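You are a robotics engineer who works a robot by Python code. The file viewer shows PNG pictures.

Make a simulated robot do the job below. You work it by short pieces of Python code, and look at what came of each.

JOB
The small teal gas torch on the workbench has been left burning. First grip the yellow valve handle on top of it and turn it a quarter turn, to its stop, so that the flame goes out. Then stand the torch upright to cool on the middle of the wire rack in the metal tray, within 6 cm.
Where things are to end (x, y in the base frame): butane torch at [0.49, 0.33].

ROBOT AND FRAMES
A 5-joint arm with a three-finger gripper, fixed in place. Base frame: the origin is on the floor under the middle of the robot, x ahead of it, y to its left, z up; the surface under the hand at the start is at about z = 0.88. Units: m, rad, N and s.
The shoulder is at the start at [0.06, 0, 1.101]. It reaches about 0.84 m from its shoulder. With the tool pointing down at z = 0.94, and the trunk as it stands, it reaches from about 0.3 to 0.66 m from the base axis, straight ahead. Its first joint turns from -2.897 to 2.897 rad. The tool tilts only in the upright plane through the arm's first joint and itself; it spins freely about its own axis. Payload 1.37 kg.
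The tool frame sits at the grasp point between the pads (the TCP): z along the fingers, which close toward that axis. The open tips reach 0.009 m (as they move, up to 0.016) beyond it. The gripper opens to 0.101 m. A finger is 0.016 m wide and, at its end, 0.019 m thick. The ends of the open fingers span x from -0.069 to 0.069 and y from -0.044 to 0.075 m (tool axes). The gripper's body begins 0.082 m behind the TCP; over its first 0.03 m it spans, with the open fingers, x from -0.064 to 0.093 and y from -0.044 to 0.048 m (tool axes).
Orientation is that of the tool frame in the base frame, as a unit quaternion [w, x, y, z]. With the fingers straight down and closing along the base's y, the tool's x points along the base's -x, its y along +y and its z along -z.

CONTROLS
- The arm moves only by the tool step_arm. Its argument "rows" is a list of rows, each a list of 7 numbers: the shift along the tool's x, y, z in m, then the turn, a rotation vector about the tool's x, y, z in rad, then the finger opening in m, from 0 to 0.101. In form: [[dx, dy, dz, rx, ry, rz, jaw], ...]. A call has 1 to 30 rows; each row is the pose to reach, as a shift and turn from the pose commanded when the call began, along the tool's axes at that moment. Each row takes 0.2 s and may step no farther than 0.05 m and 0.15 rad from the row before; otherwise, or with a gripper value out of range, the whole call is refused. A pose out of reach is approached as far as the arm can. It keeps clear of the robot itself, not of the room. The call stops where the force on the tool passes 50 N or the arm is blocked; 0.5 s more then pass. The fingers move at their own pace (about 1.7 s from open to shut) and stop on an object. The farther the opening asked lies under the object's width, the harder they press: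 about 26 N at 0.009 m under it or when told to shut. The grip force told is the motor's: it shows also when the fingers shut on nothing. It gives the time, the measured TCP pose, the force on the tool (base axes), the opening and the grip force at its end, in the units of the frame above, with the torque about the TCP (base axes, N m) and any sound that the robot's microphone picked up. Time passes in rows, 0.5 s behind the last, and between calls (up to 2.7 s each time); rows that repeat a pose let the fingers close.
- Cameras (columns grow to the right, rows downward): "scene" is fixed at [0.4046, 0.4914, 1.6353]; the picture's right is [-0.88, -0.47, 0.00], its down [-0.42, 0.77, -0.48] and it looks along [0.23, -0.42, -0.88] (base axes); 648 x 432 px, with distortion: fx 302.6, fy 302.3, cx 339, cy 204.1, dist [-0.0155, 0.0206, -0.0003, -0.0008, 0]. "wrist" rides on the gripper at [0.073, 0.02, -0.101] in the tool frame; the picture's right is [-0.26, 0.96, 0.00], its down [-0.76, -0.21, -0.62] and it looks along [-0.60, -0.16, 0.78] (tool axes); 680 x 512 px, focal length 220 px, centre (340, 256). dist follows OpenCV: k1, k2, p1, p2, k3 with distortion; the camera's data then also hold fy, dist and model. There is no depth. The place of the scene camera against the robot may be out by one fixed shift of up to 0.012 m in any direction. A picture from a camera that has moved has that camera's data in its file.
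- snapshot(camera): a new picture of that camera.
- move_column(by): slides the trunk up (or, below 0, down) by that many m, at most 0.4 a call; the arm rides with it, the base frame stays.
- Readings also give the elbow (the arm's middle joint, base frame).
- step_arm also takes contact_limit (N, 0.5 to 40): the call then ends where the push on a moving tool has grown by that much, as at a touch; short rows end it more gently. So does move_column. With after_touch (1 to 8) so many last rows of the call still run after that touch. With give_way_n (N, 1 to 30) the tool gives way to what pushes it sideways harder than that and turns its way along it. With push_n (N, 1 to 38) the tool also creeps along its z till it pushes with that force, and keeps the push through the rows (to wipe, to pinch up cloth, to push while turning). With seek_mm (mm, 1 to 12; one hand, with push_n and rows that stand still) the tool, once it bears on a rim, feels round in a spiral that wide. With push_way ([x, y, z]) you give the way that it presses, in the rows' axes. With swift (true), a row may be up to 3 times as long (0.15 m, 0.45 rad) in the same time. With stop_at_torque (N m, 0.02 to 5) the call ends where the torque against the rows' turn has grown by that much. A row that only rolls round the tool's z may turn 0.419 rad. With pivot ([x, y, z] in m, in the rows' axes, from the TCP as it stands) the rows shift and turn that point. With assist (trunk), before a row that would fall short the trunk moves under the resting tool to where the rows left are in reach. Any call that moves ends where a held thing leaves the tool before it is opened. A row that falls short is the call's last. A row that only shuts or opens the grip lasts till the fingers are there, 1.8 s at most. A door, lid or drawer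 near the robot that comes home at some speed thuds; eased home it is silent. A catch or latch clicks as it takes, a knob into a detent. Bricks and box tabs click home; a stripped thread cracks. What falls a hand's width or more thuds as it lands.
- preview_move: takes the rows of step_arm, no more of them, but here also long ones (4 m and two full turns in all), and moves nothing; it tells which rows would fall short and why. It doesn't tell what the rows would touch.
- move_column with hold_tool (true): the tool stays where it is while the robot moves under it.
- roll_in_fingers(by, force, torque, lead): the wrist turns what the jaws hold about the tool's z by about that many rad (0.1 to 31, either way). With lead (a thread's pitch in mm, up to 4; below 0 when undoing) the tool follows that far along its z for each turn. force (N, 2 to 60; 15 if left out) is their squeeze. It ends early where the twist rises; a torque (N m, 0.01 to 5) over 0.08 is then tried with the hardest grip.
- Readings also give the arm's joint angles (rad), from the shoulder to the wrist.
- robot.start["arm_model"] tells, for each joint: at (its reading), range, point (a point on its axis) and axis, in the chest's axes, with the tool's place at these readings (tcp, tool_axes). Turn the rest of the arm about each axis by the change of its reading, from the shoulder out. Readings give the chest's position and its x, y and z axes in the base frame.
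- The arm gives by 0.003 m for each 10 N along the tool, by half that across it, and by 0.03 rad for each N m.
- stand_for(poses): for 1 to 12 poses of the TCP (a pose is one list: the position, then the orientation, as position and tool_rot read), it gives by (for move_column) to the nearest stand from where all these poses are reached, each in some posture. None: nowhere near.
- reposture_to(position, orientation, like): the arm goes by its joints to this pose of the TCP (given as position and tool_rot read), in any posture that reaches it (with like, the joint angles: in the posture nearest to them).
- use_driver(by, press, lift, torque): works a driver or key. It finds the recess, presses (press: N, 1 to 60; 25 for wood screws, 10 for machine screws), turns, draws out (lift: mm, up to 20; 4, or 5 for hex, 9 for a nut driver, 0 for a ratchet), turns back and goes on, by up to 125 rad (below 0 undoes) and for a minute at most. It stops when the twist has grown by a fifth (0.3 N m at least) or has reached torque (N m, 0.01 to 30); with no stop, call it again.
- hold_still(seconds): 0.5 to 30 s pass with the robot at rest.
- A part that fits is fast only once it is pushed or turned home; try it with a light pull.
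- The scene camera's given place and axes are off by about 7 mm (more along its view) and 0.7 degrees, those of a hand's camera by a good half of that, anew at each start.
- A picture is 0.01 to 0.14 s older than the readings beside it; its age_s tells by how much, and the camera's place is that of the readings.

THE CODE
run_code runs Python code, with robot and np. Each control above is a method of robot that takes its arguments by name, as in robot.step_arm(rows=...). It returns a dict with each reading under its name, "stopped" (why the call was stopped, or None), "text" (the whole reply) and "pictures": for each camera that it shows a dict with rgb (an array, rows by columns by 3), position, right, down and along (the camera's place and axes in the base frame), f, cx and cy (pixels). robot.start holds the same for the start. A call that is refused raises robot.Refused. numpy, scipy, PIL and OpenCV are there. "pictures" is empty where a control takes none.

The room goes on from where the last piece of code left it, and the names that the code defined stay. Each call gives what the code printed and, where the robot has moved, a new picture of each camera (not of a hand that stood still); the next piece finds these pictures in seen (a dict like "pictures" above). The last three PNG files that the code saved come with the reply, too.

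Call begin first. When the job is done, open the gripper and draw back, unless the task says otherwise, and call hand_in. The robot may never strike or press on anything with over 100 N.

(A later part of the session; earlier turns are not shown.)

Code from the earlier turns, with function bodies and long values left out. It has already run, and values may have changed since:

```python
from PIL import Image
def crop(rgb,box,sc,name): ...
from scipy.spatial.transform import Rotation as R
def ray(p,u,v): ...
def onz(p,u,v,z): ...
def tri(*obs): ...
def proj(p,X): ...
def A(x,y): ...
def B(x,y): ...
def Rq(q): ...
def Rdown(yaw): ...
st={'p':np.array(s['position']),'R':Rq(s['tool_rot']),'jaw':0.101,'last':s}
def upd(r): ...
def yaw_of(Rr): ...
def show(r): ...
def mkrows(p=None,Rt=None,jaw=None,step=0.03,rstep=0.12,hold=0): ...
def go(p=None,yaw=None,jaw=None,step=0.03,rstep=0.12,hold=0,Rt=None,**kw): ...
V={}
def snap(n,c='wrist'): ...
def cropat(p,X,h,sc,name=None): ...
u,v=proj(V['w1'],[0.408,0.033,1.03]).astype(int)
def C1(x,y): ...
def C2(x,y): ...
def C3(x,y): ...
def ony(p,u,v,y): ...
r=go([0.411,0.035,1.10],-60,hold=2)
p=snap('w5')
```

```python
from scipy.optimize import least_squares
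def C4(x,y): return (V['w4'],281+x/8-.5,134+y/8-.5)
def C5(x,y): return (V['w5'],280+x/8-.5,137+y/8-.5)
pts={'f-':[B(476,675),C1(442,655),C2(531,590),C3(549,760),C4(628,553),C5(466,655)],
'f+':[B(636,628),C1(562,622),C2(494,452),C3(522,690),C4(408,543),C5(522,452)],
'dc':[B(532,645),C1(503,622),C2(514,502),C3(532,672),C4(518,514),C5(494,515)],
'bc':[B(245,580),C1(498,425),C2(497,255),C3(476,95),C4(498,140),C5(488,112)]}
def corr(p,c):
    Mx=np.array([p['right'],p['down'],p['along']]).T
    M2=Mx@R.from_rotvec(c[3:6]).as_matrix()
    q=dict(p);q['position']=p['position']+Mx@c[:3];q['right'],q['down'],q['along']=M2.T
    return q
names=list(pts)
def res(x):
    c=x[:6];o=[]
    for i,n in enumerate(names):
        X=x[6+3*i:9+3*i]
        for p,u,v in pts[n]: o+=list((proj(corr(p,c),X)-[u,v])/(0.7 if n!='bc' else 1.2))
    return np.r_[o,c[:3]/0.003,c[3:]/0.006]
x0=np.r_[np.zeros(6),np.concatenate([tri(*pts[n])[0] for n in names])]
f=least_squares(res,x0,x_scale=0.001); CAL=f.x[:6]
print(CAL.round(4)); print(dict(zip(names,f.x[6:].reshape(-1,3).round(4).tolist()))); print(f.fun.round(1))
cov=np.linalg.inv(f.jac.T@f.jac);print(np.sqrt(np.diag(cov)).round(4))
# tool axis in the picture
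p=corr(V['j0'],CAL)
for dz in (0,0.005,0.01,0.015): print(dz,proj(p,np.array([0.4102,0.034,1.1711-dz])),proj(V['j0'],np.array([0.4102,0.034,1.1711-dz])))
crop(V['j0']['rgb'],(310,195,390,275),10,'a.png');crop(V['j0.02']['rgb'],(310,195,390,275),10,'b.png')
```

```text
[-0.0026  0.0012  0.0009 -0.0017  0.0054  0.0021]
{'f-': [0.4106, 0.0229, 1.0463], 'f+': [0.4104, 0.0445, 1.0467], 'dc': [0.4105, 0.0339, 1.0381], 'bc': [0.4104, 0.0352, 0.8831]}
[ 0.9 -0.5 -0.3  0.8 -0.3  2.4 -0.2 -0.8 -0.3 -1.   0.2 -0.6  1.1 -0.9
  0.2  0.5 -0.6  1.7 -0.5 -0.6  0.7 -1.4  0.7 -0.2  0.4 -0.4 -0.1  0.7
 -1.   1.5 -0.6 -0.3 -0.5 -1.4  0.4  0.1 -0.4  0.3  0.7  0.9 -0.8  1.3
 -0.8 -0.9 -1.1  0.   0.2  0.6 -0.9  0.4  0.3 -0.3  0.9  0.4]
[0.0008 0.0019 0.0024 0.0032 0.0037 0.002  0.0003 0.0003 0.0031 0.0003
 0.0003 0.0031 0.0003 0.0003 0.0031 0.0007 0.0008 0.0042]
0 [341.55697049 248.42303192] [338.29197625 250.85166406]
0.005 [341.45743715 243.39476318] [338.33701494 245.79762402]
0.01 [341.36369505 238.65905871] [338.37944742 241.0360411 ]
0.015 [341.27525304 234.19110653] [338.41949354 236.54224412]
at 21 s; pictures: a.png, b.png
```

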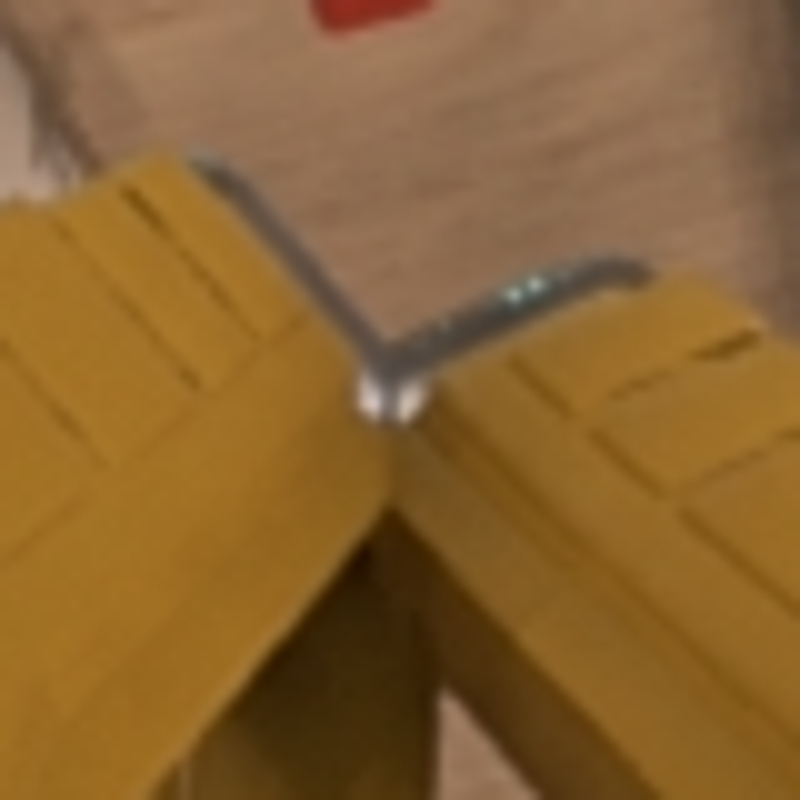

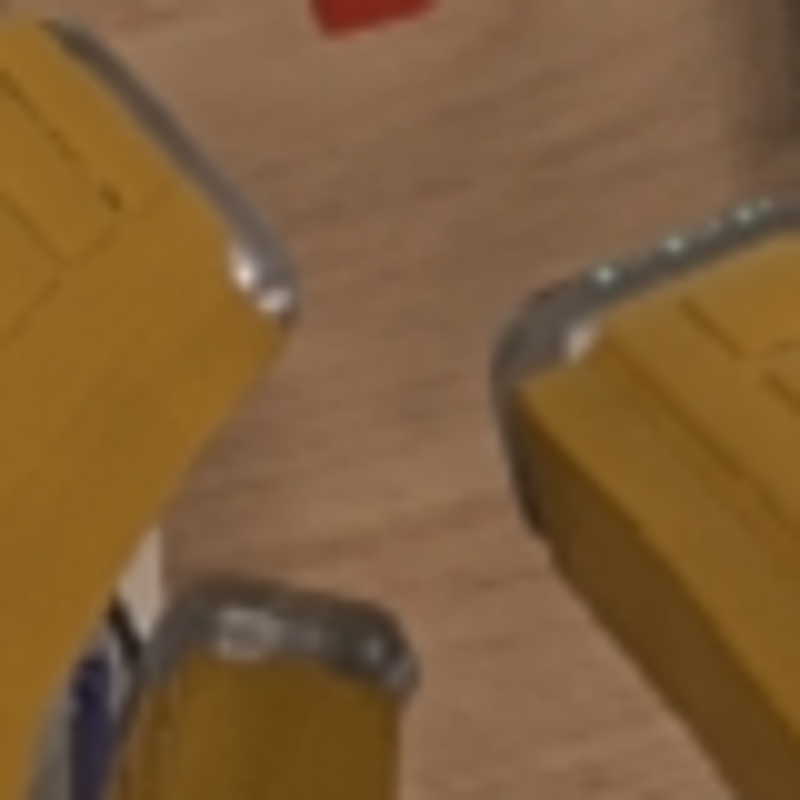

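```python
K=np.array([0.4105,0.0338])
r=go([*K,1.085],-60,jaw=0.034,hold=4)
r=go([*K,1.065],-60,step=0.007,hold=2)
p=snap('w6');cropat(p,[*K,1.045],60,8,'a.png')
print(proj(corr(p,CAL),[*K,1.0465]),proj(corr(p,CAL),[*K,1.038]))
```

```text
{'time': 21.9, 'position': [0.4091, 0.0356, 1.0838], 'tool_rot': [-0.001, 0.502, 0.865, -0.001], 'ft_force': [-0.2, -1.3, 0.1], 'wrist_torque': [-0.01, -0.03, -0.04], 'grip_width': 0.0331, 'grip_force': 3.4, 'stopped': None} yaw -60.3
{'time': 22.9, 'position': [0.4108, 0.0343, 1.0643], 'tool_rot': [-0.001, 0.502, 0.865, -0.001], 'ft_force': [-0.5, -0.6, -0.6], 'wrist_torque': [-0.01, -0.01, 0.03], 'grip_width': 0.0331, 'grip_force': 3.7, 'stopped': None} yaw -60.3
box (np.int64(279), np.int64(174), np.int64(399), np.int64(294)) sc 8
[342.14358397 232.97474257] [342.0129626  226.13759753]
at 23 s; pictures: scene, wrist, a.png
```

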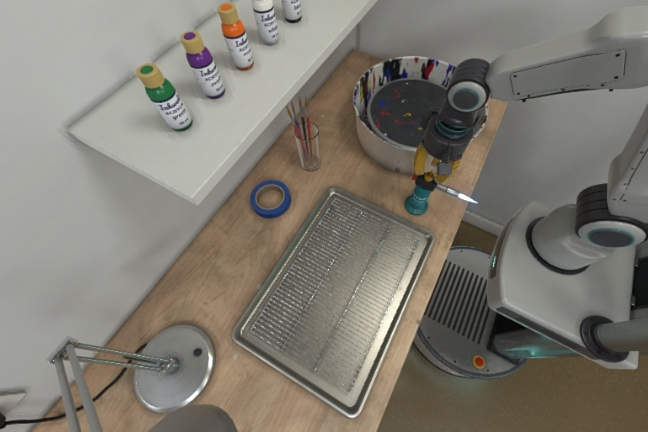

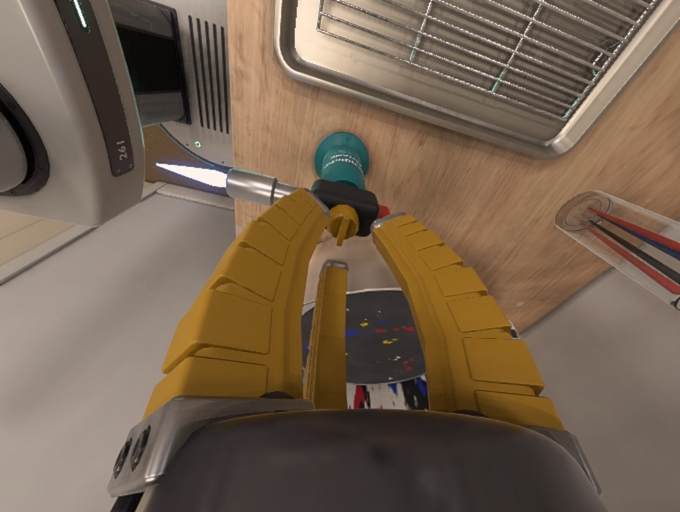

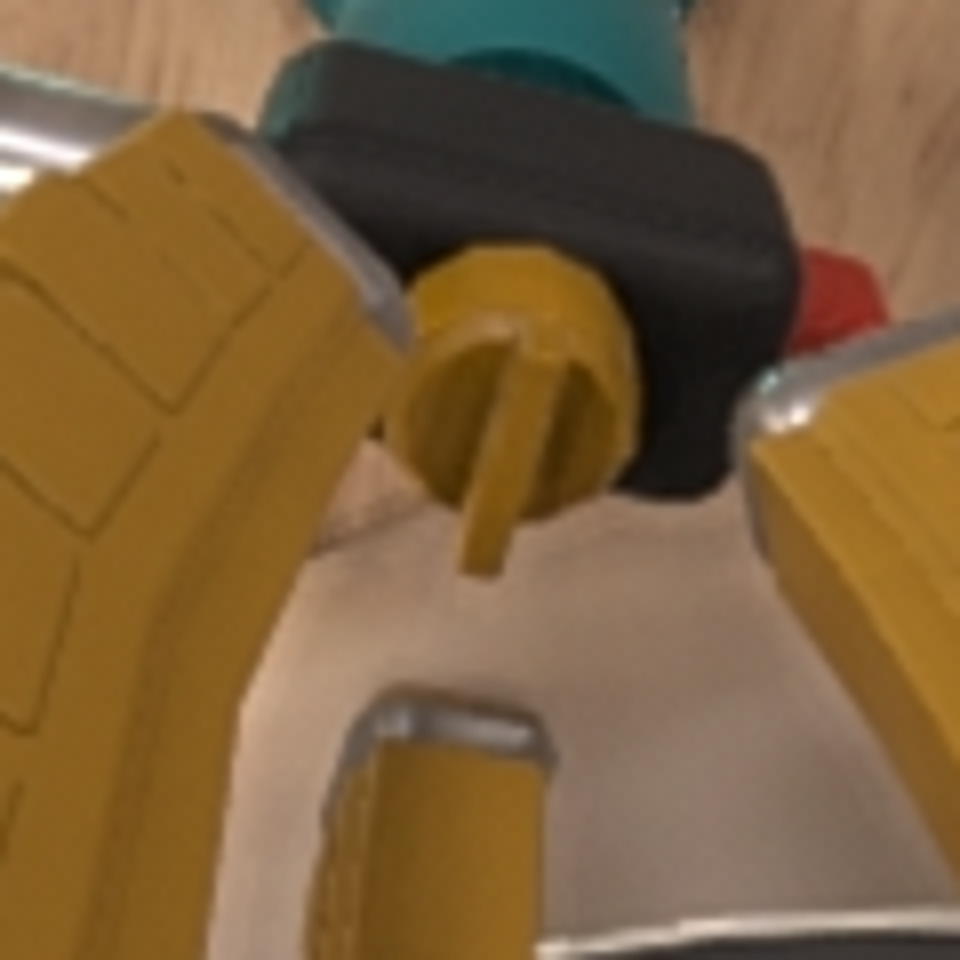

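```python
r=go([*K,1.048],-60,step=0.004,hold=1,contact_limit=2.5)
p=snap('w7');cropat(p,[*K,1.04],60,8,'a.png')
if not r['stopped']:
    r=go([*K,1.032],-60,step=0.0015,hold=2,contact_limit=2.5); print(r['text'])
    p=snap('w8');cropat(p,[*K,1.04],60,8,'b.png')
    cropat(snap('s8','scene'),[*K,1.02],50,8,'c.png')
```

```text
{'time': 24.3, 'position': [0.4106, 0.0334, 1.0485], 'tool_rot': [0.003, 0.497, 0.868, 0.001], 'ft_force': [0.3, -1.0, -0.4], 'wrist_torque': [0.0, 0.04, -0.01], 'grip_width': 0.0331, 'grip_force': 3.0, 'stopped': None} yaw -59.6
box (np.int64(279), np.int64(180), np.int64(399), np.int64(300)) sc 8
{'time': 26.9, 'position': [0.4103, 0.0343, 1.0384], 'tool_rot': [0.002, 0.501, 0.866, 0.001], 'ft_force': [0.0, 0.3, 0.2], 'wrist_torque': [-0.02, 0.01, -0.01], 'grip_width': 0.0331, 'grip_force': 3.3, 'stopped': "stopped in row 10: the force on the tool changed by as much as was asked; the commanded pose now lies on the row's line, as far along as the tool got"} yaw -60.1
time: 26.9
position: [0.4103, 0.0343, 1.0384]
tool_rot: [0.002, 0.501, 0.866, 0.001]
ft_force: [0.0, 0.3, 0.2]
wrist_torque: [-0.02, 0.01, -0.01]
grip_width: 0.0331
grip_force: 3.3
joint angles: [-0.094, 0.283, 0.0, 1.99, 0.0, 0.866, 1.143]
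elbow: [0.1864, 0.0105, 1.4175]
joints allow a turn about the tool's z of: [1.745, -4.014]
trunk travel left (down, up): [-0.5, 0.09]
chest position: [-0.0007, 0.0002, 1.1007]
chest axes: [[1.0, 0.0, 0.0003], [0.0, 1.0, -0.0008], [-0.0003, 0.0008, 1.0]]
stopped in row 10: the force on the tool changed by as much as was asked; the commanded pose now lies on the row's line, as far along as the tool got
box (np.int64(278), np.int64(193), np.int64(398), np.int64(313)) sc 8
box (np.int64(376), np.int64(129), np.int64(476), np.int64(229)) sc 8
at 27 s; pictures: scene, wrist, a.png, b.png, c.png
```

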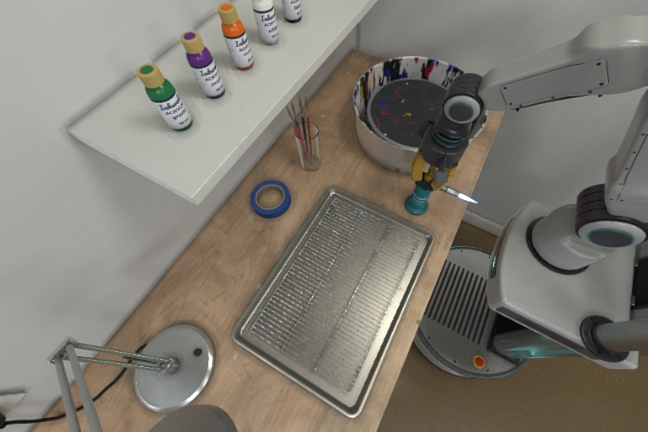

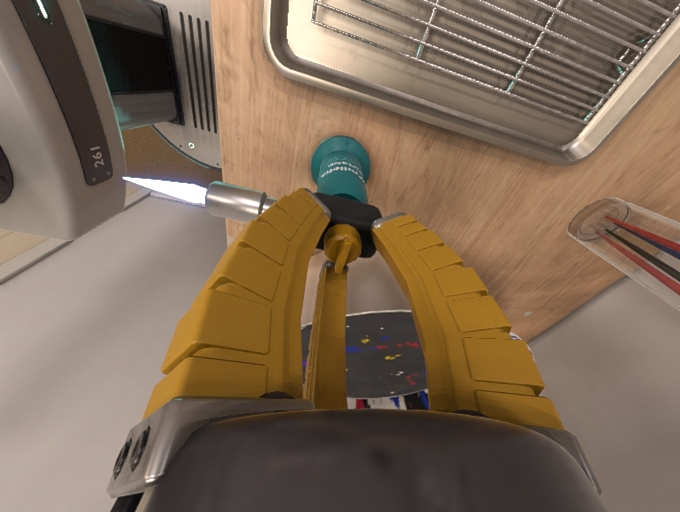

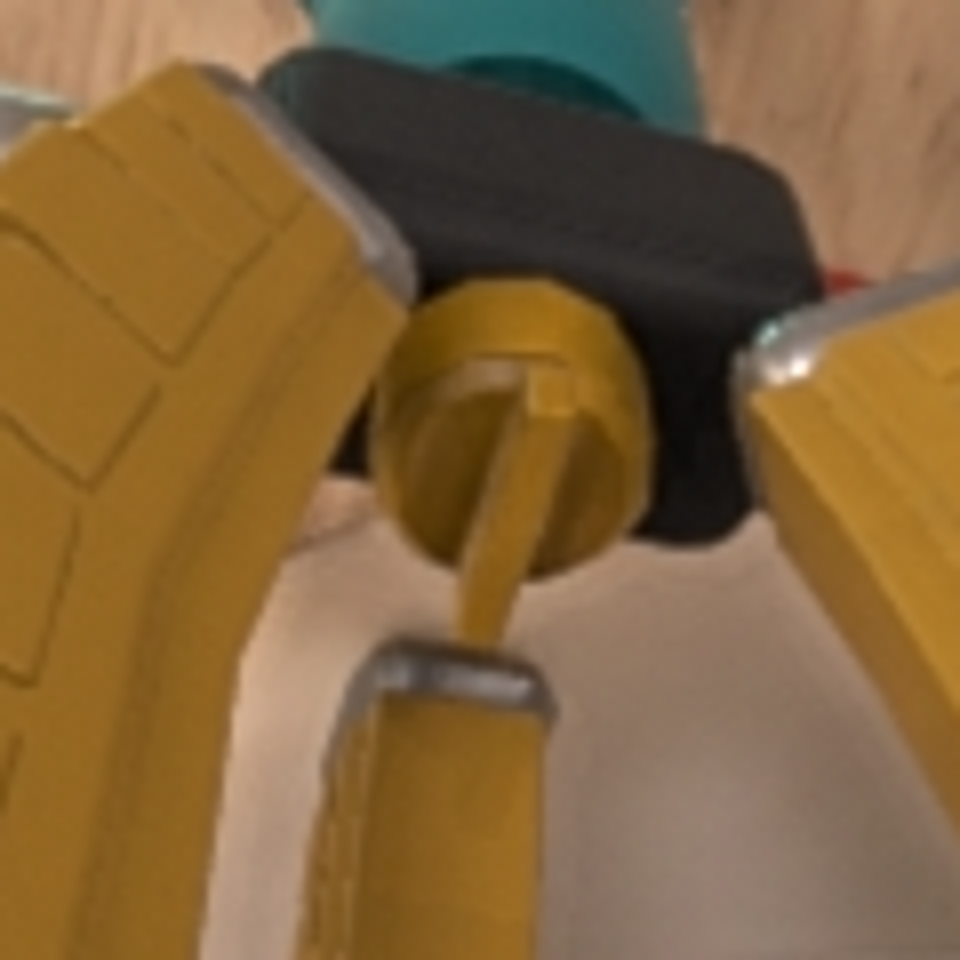

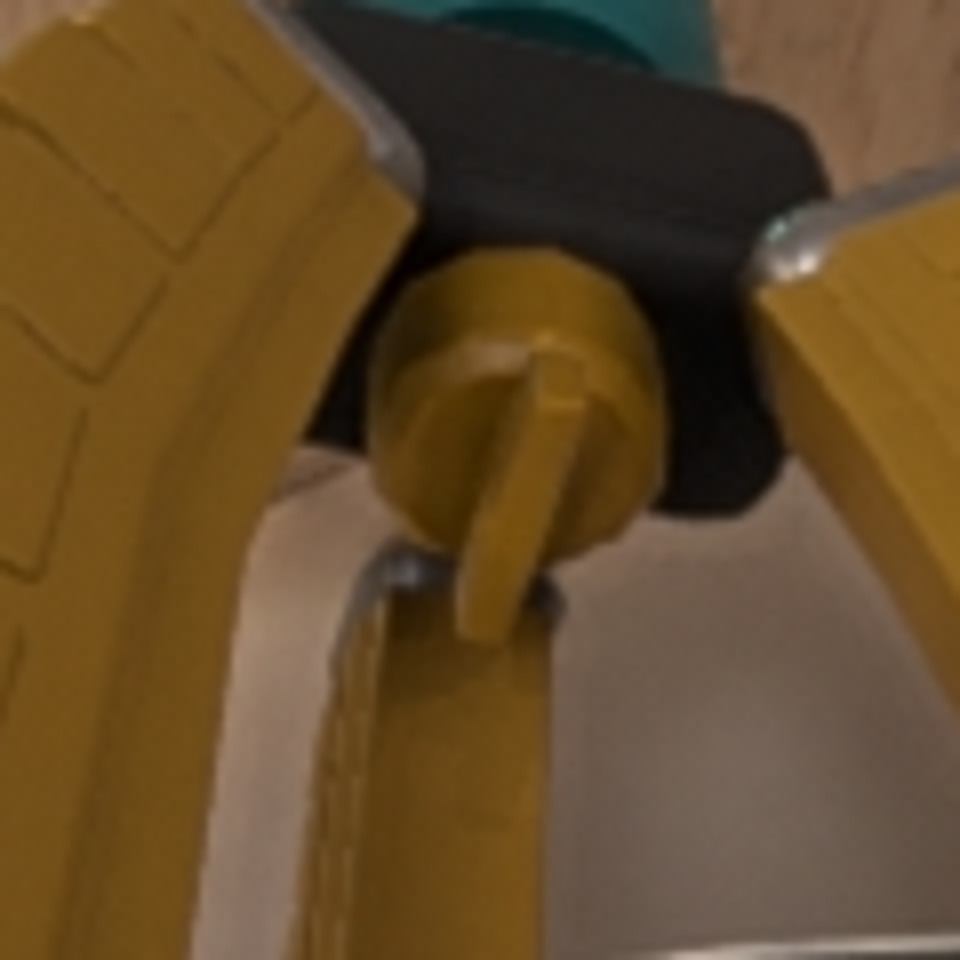

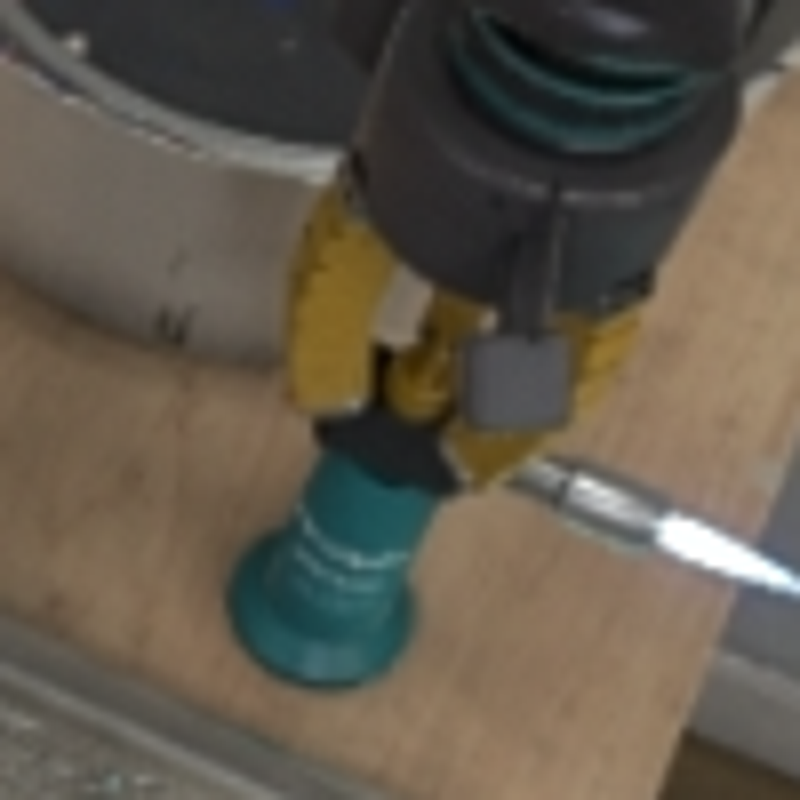

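```python
r=go([0.4099,0.0337,1.0402],-60,hold=2)
def still(jaw,n=4,**kw):
    r=robot.step_arm(rows=[[0,0,0,0,0,0,jaw]]*n,**kw); st['jaw']=jaw; upd(r); show(r); print('   mean',r.get('mean force')); return r
r=still(0.026); p=snap('w9');cropat(p,[*K,1.04],60,8,'a.png')
r=still(0.019); p=snap('w10');cropat(p,[*K,1.04],60,8,'b.png')
```

```text
{'time': 27.5, 'position': [0.4101, 0.0339, 1.0391], 'tool_rot': [-0.001, 0.501, 0.865, -0.002], 'ft_force': [-1.1, 0.1, 0.2], 'wrist_torque': [-0.04, 0.01, 0.0], 'grip_width': 0.0331, 'grip_force': 3.3, 'stopped': None} yaw -60.2
{'time': 28.9, 'position': [0.4104, 0.0339, 1.039], 'tool_rot': [-0.001, 0.501, 0.865, -0.002], 'ft_force': [-0.3, -0.2, -0.5], 'wrist_torque': [0.04, 0.02, 0.01], 'grip_width': 0.0255, 'grip_force': 3.9, 'stopped': None} yaw -60.2
   mean [0.05, 0.03, 0.04]
box (np.int64(278), np.int64(191), np.int64(398), np.int64(311)) sc 8
{'time': 30.3, 'position': [0.4101, 0.0336, 1.0393], 'tool_rot': [-0.001, 0.501, 0.865, -0.002], 'ft_force': [-0.4, -0.1, -0.7], 'wrist_torque': [0.0, 0.02, 0.0], 'grip_width': 0.0192, 'grip_force': 5.9, 'stopped': None} yaw -60.2
   mean [-0.01, -0.28, 0.12]
box (np.int64(279), np.int64(190), np.int64(399), np.int64(310)) sc 8
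at 30 s; pictures: scene, wrist, a.png, b.png
```

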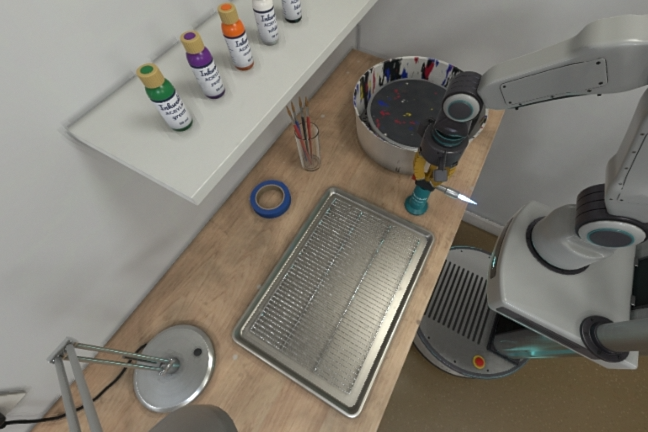

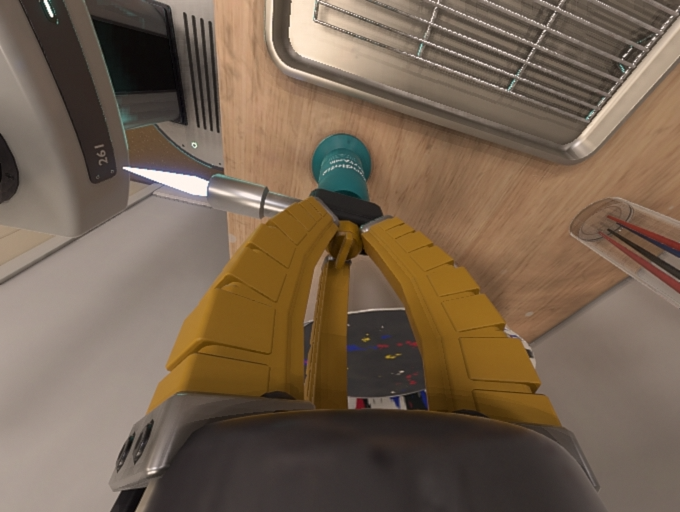

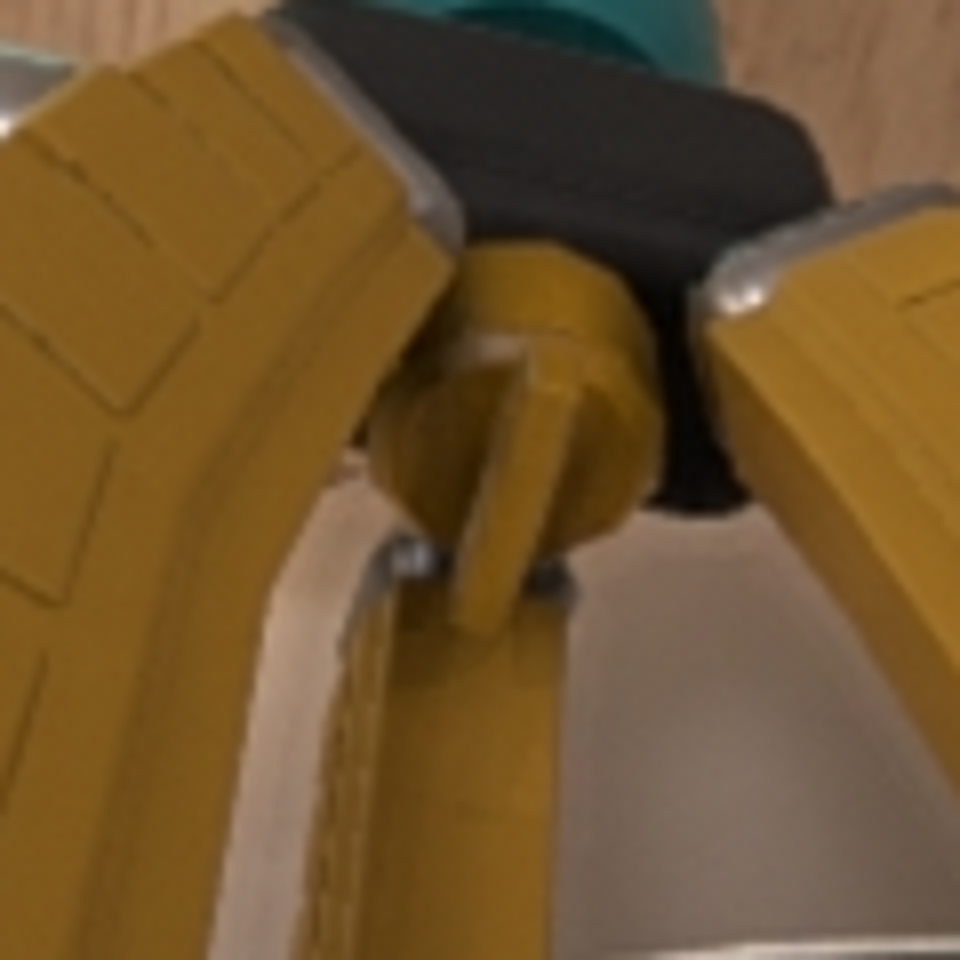

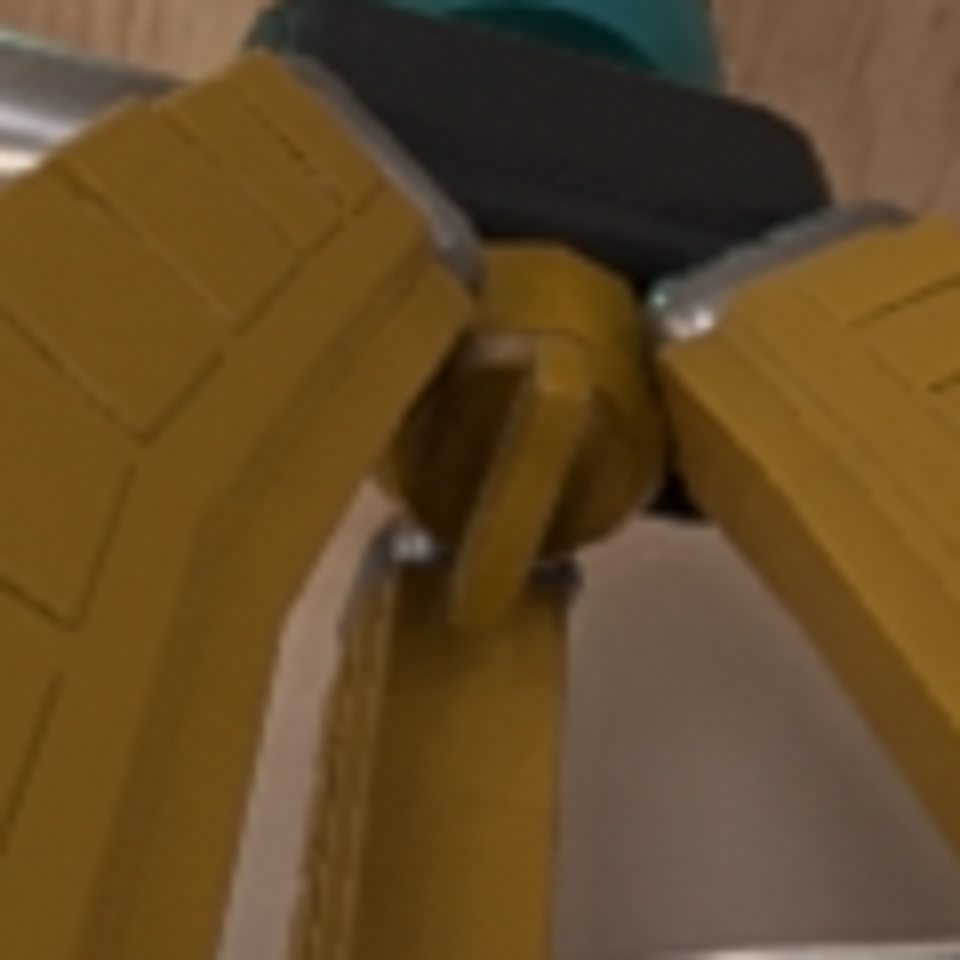

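```python
r=still(0.011,5); p=snap('w11');cropat(p,[*K,1.04],60,8,'a.png'); q0=snap('s11','scene')
def turn(deg,per=0.035,dz=0,**kw):
    a=np.radians(deg);n=int(np.ceil(abs(a)/per))
    rows=[[0,0,dz*(i+1)/n,0,0,a*(i+1)/n,st['jaw']] for i in range(n)]; rows+=[rows[-1]]*min(3,30-n)
    r=robot.step_arm(rows=rows,**kw); upd(r); show(r); print('   mean',r.get('mean force'), [l for l in r['text'].split('\n') if 'sound' in l or 'heard' in l]); return r
r=turn(12,stop_at_torque=0.15); print(r['text'])
p=snap('w12');cropat(p,[*K,1.04],60,8,'b.png'); q=snap('s12','scene')
M=Image.new('RGB',(1440,720));M.paste(cropat(q0,[*K,1.02],60,6),(0,0));M.paste(cropat(q,[*K,1.02],60,6),(720,0));M.save('c.png')
```

```text
{'time': 31.9, 'position': [0.4101, 0.0323, 1.0394], 'tool_rot': [-0.001, 0.501, 0.865, -0.002], 'ft_force': [-0.6, -0.1, 2.1], 'wrist_torque': [0.05, -0.03, 0.02], 'grip_width': 0.0162, 'grip_force': 18.1, 'stopped': None} yaw -60.2
   mean [-0.78, -0.05, 1.46]
box (np.int64(279), np.int64(186), np.int64(399), np.int64(306)) sc 8
{'time': 33.8, 'position': [0.4101, 0.0326, 1.0394], 'tool_rot': [-0.002, 0.587, 0.81, -0.001], 'ft_force': [-0.7, 0.7, 0.1], 'wrist_torque': [-0.02, 0.01, 0.05], 'grip_width': 0.0159, 'grip_force': 16.8, 'stopped': None} yaw -71.9
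   mean [-0.45, 0.07, 1.25] []
time: 33.8
position: [0.4101, 0.0326, 1.0394]
tool_rot: [-0.002, 0.587, 0.81, -0.001]
ft_force: [-0.7, 0.7, 0.1]
mean force: [-0.45, 0.07, 1.25]
wrist_torque: [-0.02, 0.01, 0.05]
grip_width: 0.0159
grip_force: 16.8
joint angles: [-0.091, 0.283, 0.0, 1.979, 0.0, 0.883, 1.346]
elbow: [0.1875, 0.0119, 1.4138]
joints allow a turn about the tool's z of: [0.0, 0.0]
trunk travel left (down, up): [-0.5, 0.09]
chest position: [-0.0007, 0.0002, 1.1007]
chest axes: [[1.0, 0.0, 0.0003], [0.0, 1.0, -0.0008], [-0.0003, 0.0008, 1.0]]
box (np.int64(280), np.int64(189), np.int64(400), np.int64(309)) sc 8
box (np.int64(366), np.int64(119), np.int64(486), np.int64(239)) sc 6
box (np.int64(366), np.int64(119), np.int64(486), np.int64(239)) sc 6
at 34 s; pictures: scene, wrist, a.png, b.png, c.png
```

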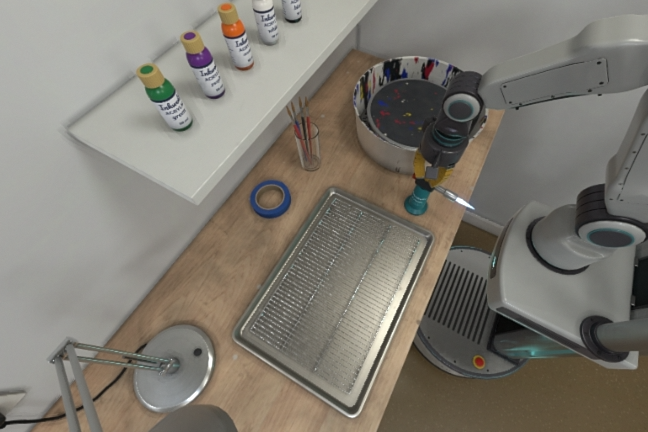

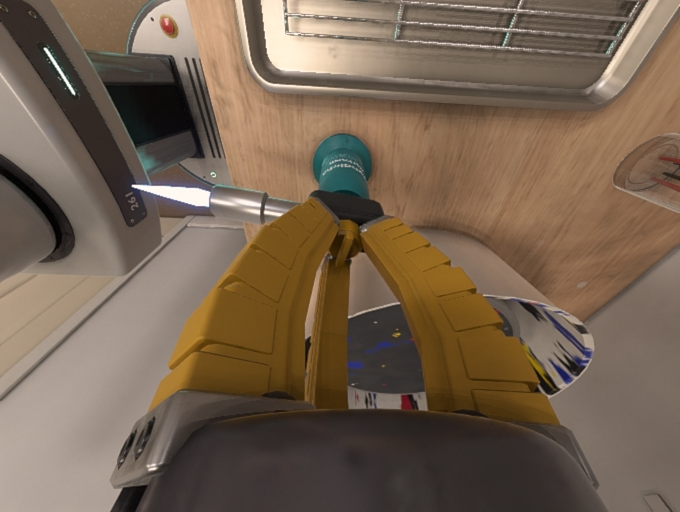

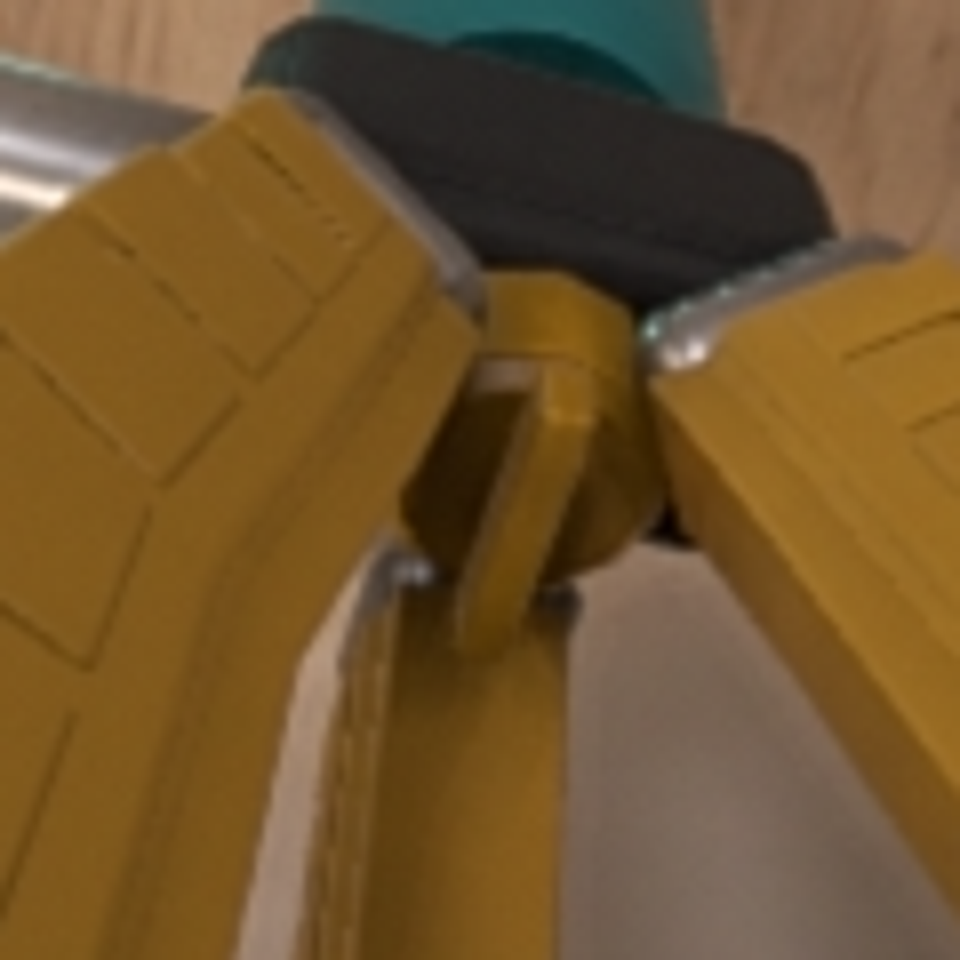

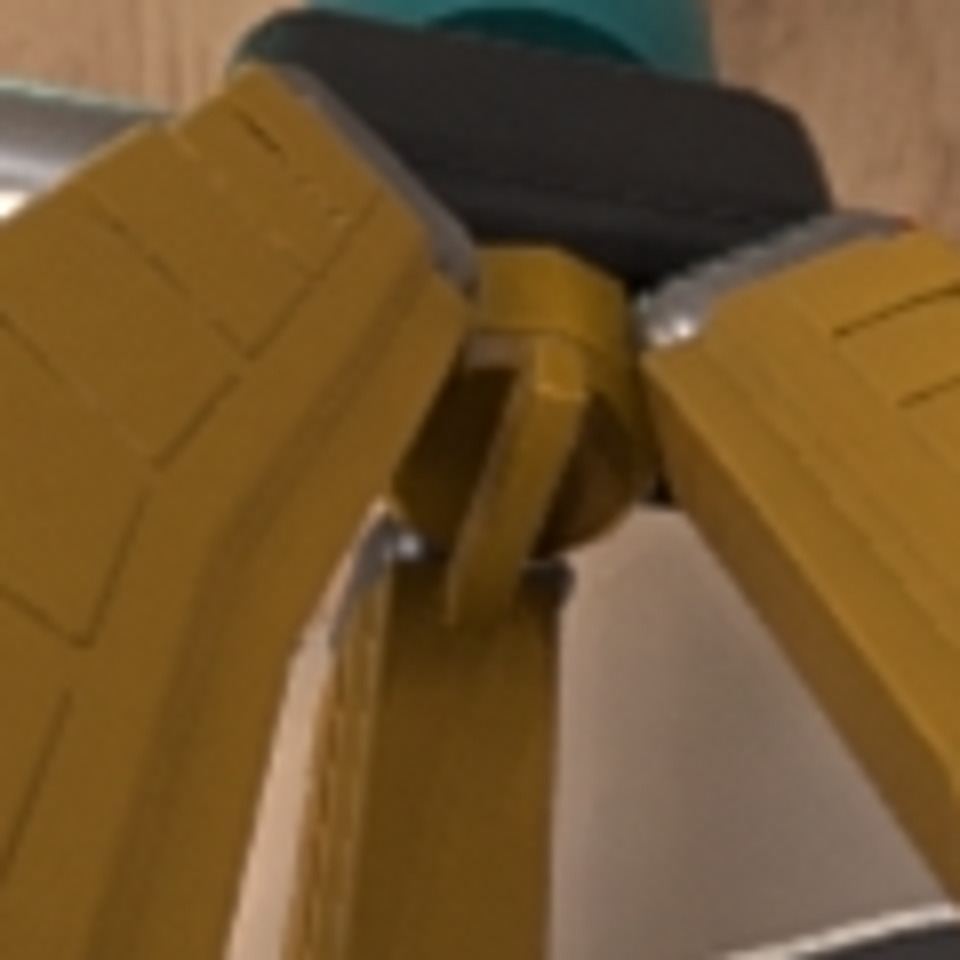

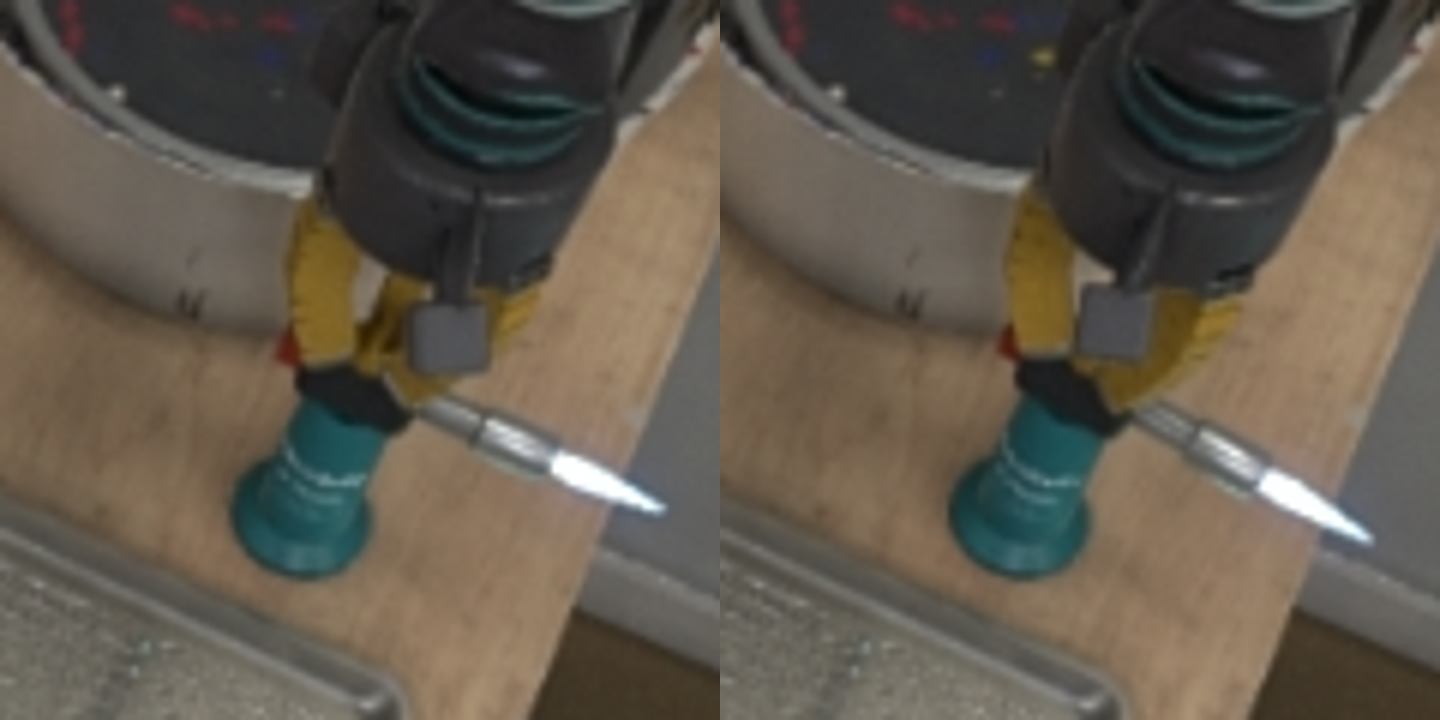

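```python
from scipy import ndimage as ni
def flame(p):
    g=p['rgb'].astype(int); m=(g.min(2)>225)&(g[...,2]>=g[...,0]-5)
    m=ni.binary_opening(m,iterations=1)
    lab,n=ni.label(m);best=None;pc=corr(p,CAL)
    for i in range(1,n+1):
        ys,xs=np.nonzero(lab==i)
        if len(xs)<60: continue
        X=onz(pc,xs.mean(),ys.mean(),1.012); d=X[:2]-K
        if 0.075<np.linalg.norm(d)<0.14 and (best is None or len(xs)>best[0]): best=(len(xs),round(np.degrees(np.arctan2(d[1],d[0]))%360,1),X.round(4))
    return best
for k in ['w1','w6','w8','w9','w10','w11','w12']: print(k,flame(V[k]))
r=turn(-12,stop_at_torque=0.15)
p=snap('w13');cropat(p,[*K,1.04],60,8,'b.png');print(flame(p))
```

```text
w1 None
w6 (702, np.float64(179.9), array([0.3088, 0.034 , 1.012 ]))
w8 None
w9 None
w10 None
w11 None
w12 (840, np.float64(171.3), array([0.3091, 0.0494, 1.012 ]))
{'time': 35.7, 'position': [0.4102, 0.0327, 1.0393], 'tool_rot': [0.0, 0.499, 0.866, 0.0], 'ft_force': [0.0, 1.6, 3.1], 'wrist_torque': [0.02, 0.01, -0.02], 'grip_width': 0.0161, 'grip_force': 18.0, 'stopped': None} yaw -59.9
   mean [-0.03, 0.94, 2.65] []
box (np.int64(277), np.int64(189), np.int64(397), np.int64(309)) sc 8
(967, np.float64(177.9), array([0.3095, 0.0375, 1.012 ]))
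at 36 s; pictures: scene, wrist, b.png
```

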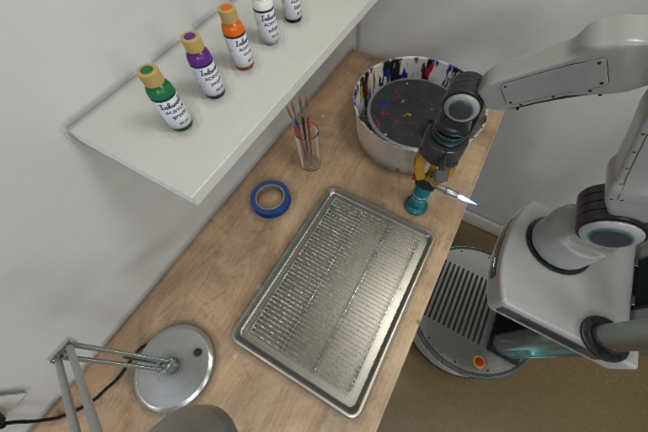

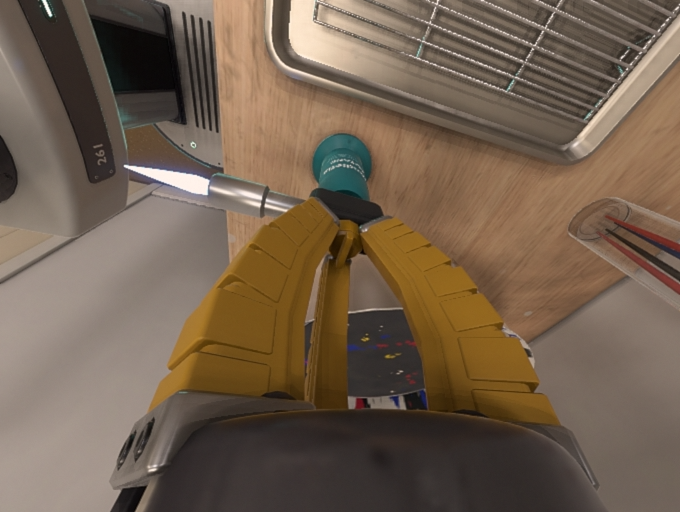

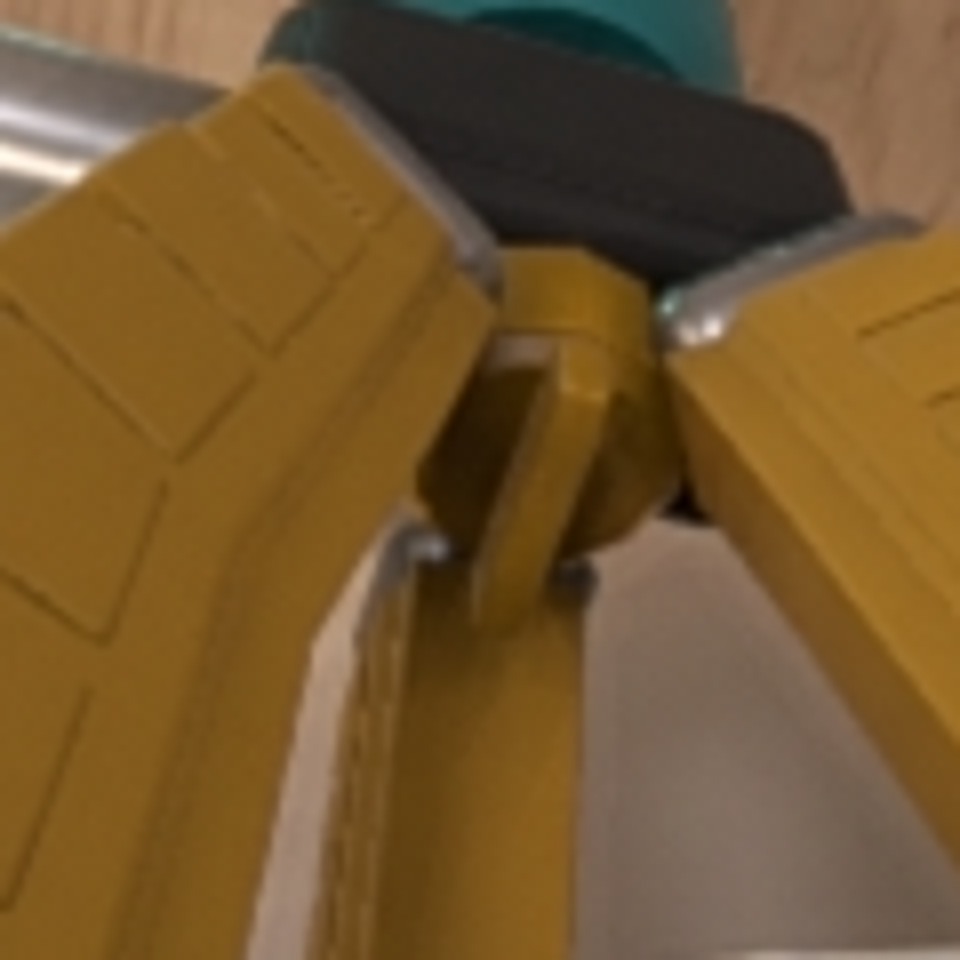

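```python
r=still(0.005,5)
r=still(0.005,8,push_n=7); p=snap('w14');cropat(p,[*K,1.04],60,8,'a.png');print(flame(p))
r=turn(12,per=0.025,push_n=7); print(r['text'])
p=snap('w15');cropat(p,[*K,1.04],60,8,'b.png');print(flame(p))
```

```text
{'time': 36.9, 'position': [0.4102, 0.0328, 1.0399], 'tool_rot': [0.0, 0.499, 0.866, 0.0], 'ft_force': [-1.1, 0.7, 2.5], 'wrist_torque': [0.02, 0.03, 0.0], 'grip_width': 0.0132, 'grip_force': 26.3, 'stopped': None} yaw -59.9
   mean [-0.22, 0.63, 2.23]
{'time': 37.3, 'position': [0.4102, 0.0328, 1.0399], 'tool_rot': [0.0, 0.499, 0.866, 0.0], 'ft_force': [-0.5, 0.1, 3.6], 'wrist_torque': [0.02, -0.01, -0.02], 'grip_width': 0.0132, 'grip_force': 26.1, 'stopped': None} yaw -59.9
   mean None
box (np.int64(280), np.int64(187), np.int64(400), np.int64(307)) sc 8
(975, np.float64(178.5), array([0.308 , 0.0364, 1.012 ]))
{'time': 37.7, 'position': [0.4102, 0.0328, 1.0399], 'tool_rot': [0.0, 0.499, 0.866, 0.0], 'ft_force': [-0.3, 0.4, 2.8], 'wrist_torque': [0.01, 0.03, 0.01], 'grip_width': 0.0132, 'grip_force': 26.6, 'stopped': None} yaw -59.9
   mean None []
time: 37.7
position: [0.4102, 0.0328, 1.0399]
tool_rot: [0.0, 0.499, 0.866, 0.0]
ft_force: [-0.3, 0.4, 2.8]
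wrist_torque: [0.01, 0.03, 0.01]
grip_width: 0.0132
grip_force: 26.6
joint angles: [-0.091, 0.281, 0.0, 1.979, 0.0, 0.881, 1.14]
elbow: [0.1875, 0.0119, 1.4138]
out of reach, approached as far as the arm can: row 1 (row 1: the arm can't take that pose from this posture; short by 0.0 m and 0.017 rad)
joints allow a turn about the tool's z of: [0.0, 0.0]
trunk travel left (down, up): [-0.5, 0.09]
chest position: [-0.0009, 0.0002, 1.1007]
chest axes: [[1.0, 0.0, 0.0004], [0.0, 1.0, -0.0008], [-0.0004, 0.0008, 1.0]]
box (np.int64(280), np.int64(187), np.int64(400), np.int64(307)) sc 8
(983, np.float64(178.5), array([0.308 , 0.0364, 1.012 ]))
at 38 s; pictures: scene, wrist, a.png, b.png
```

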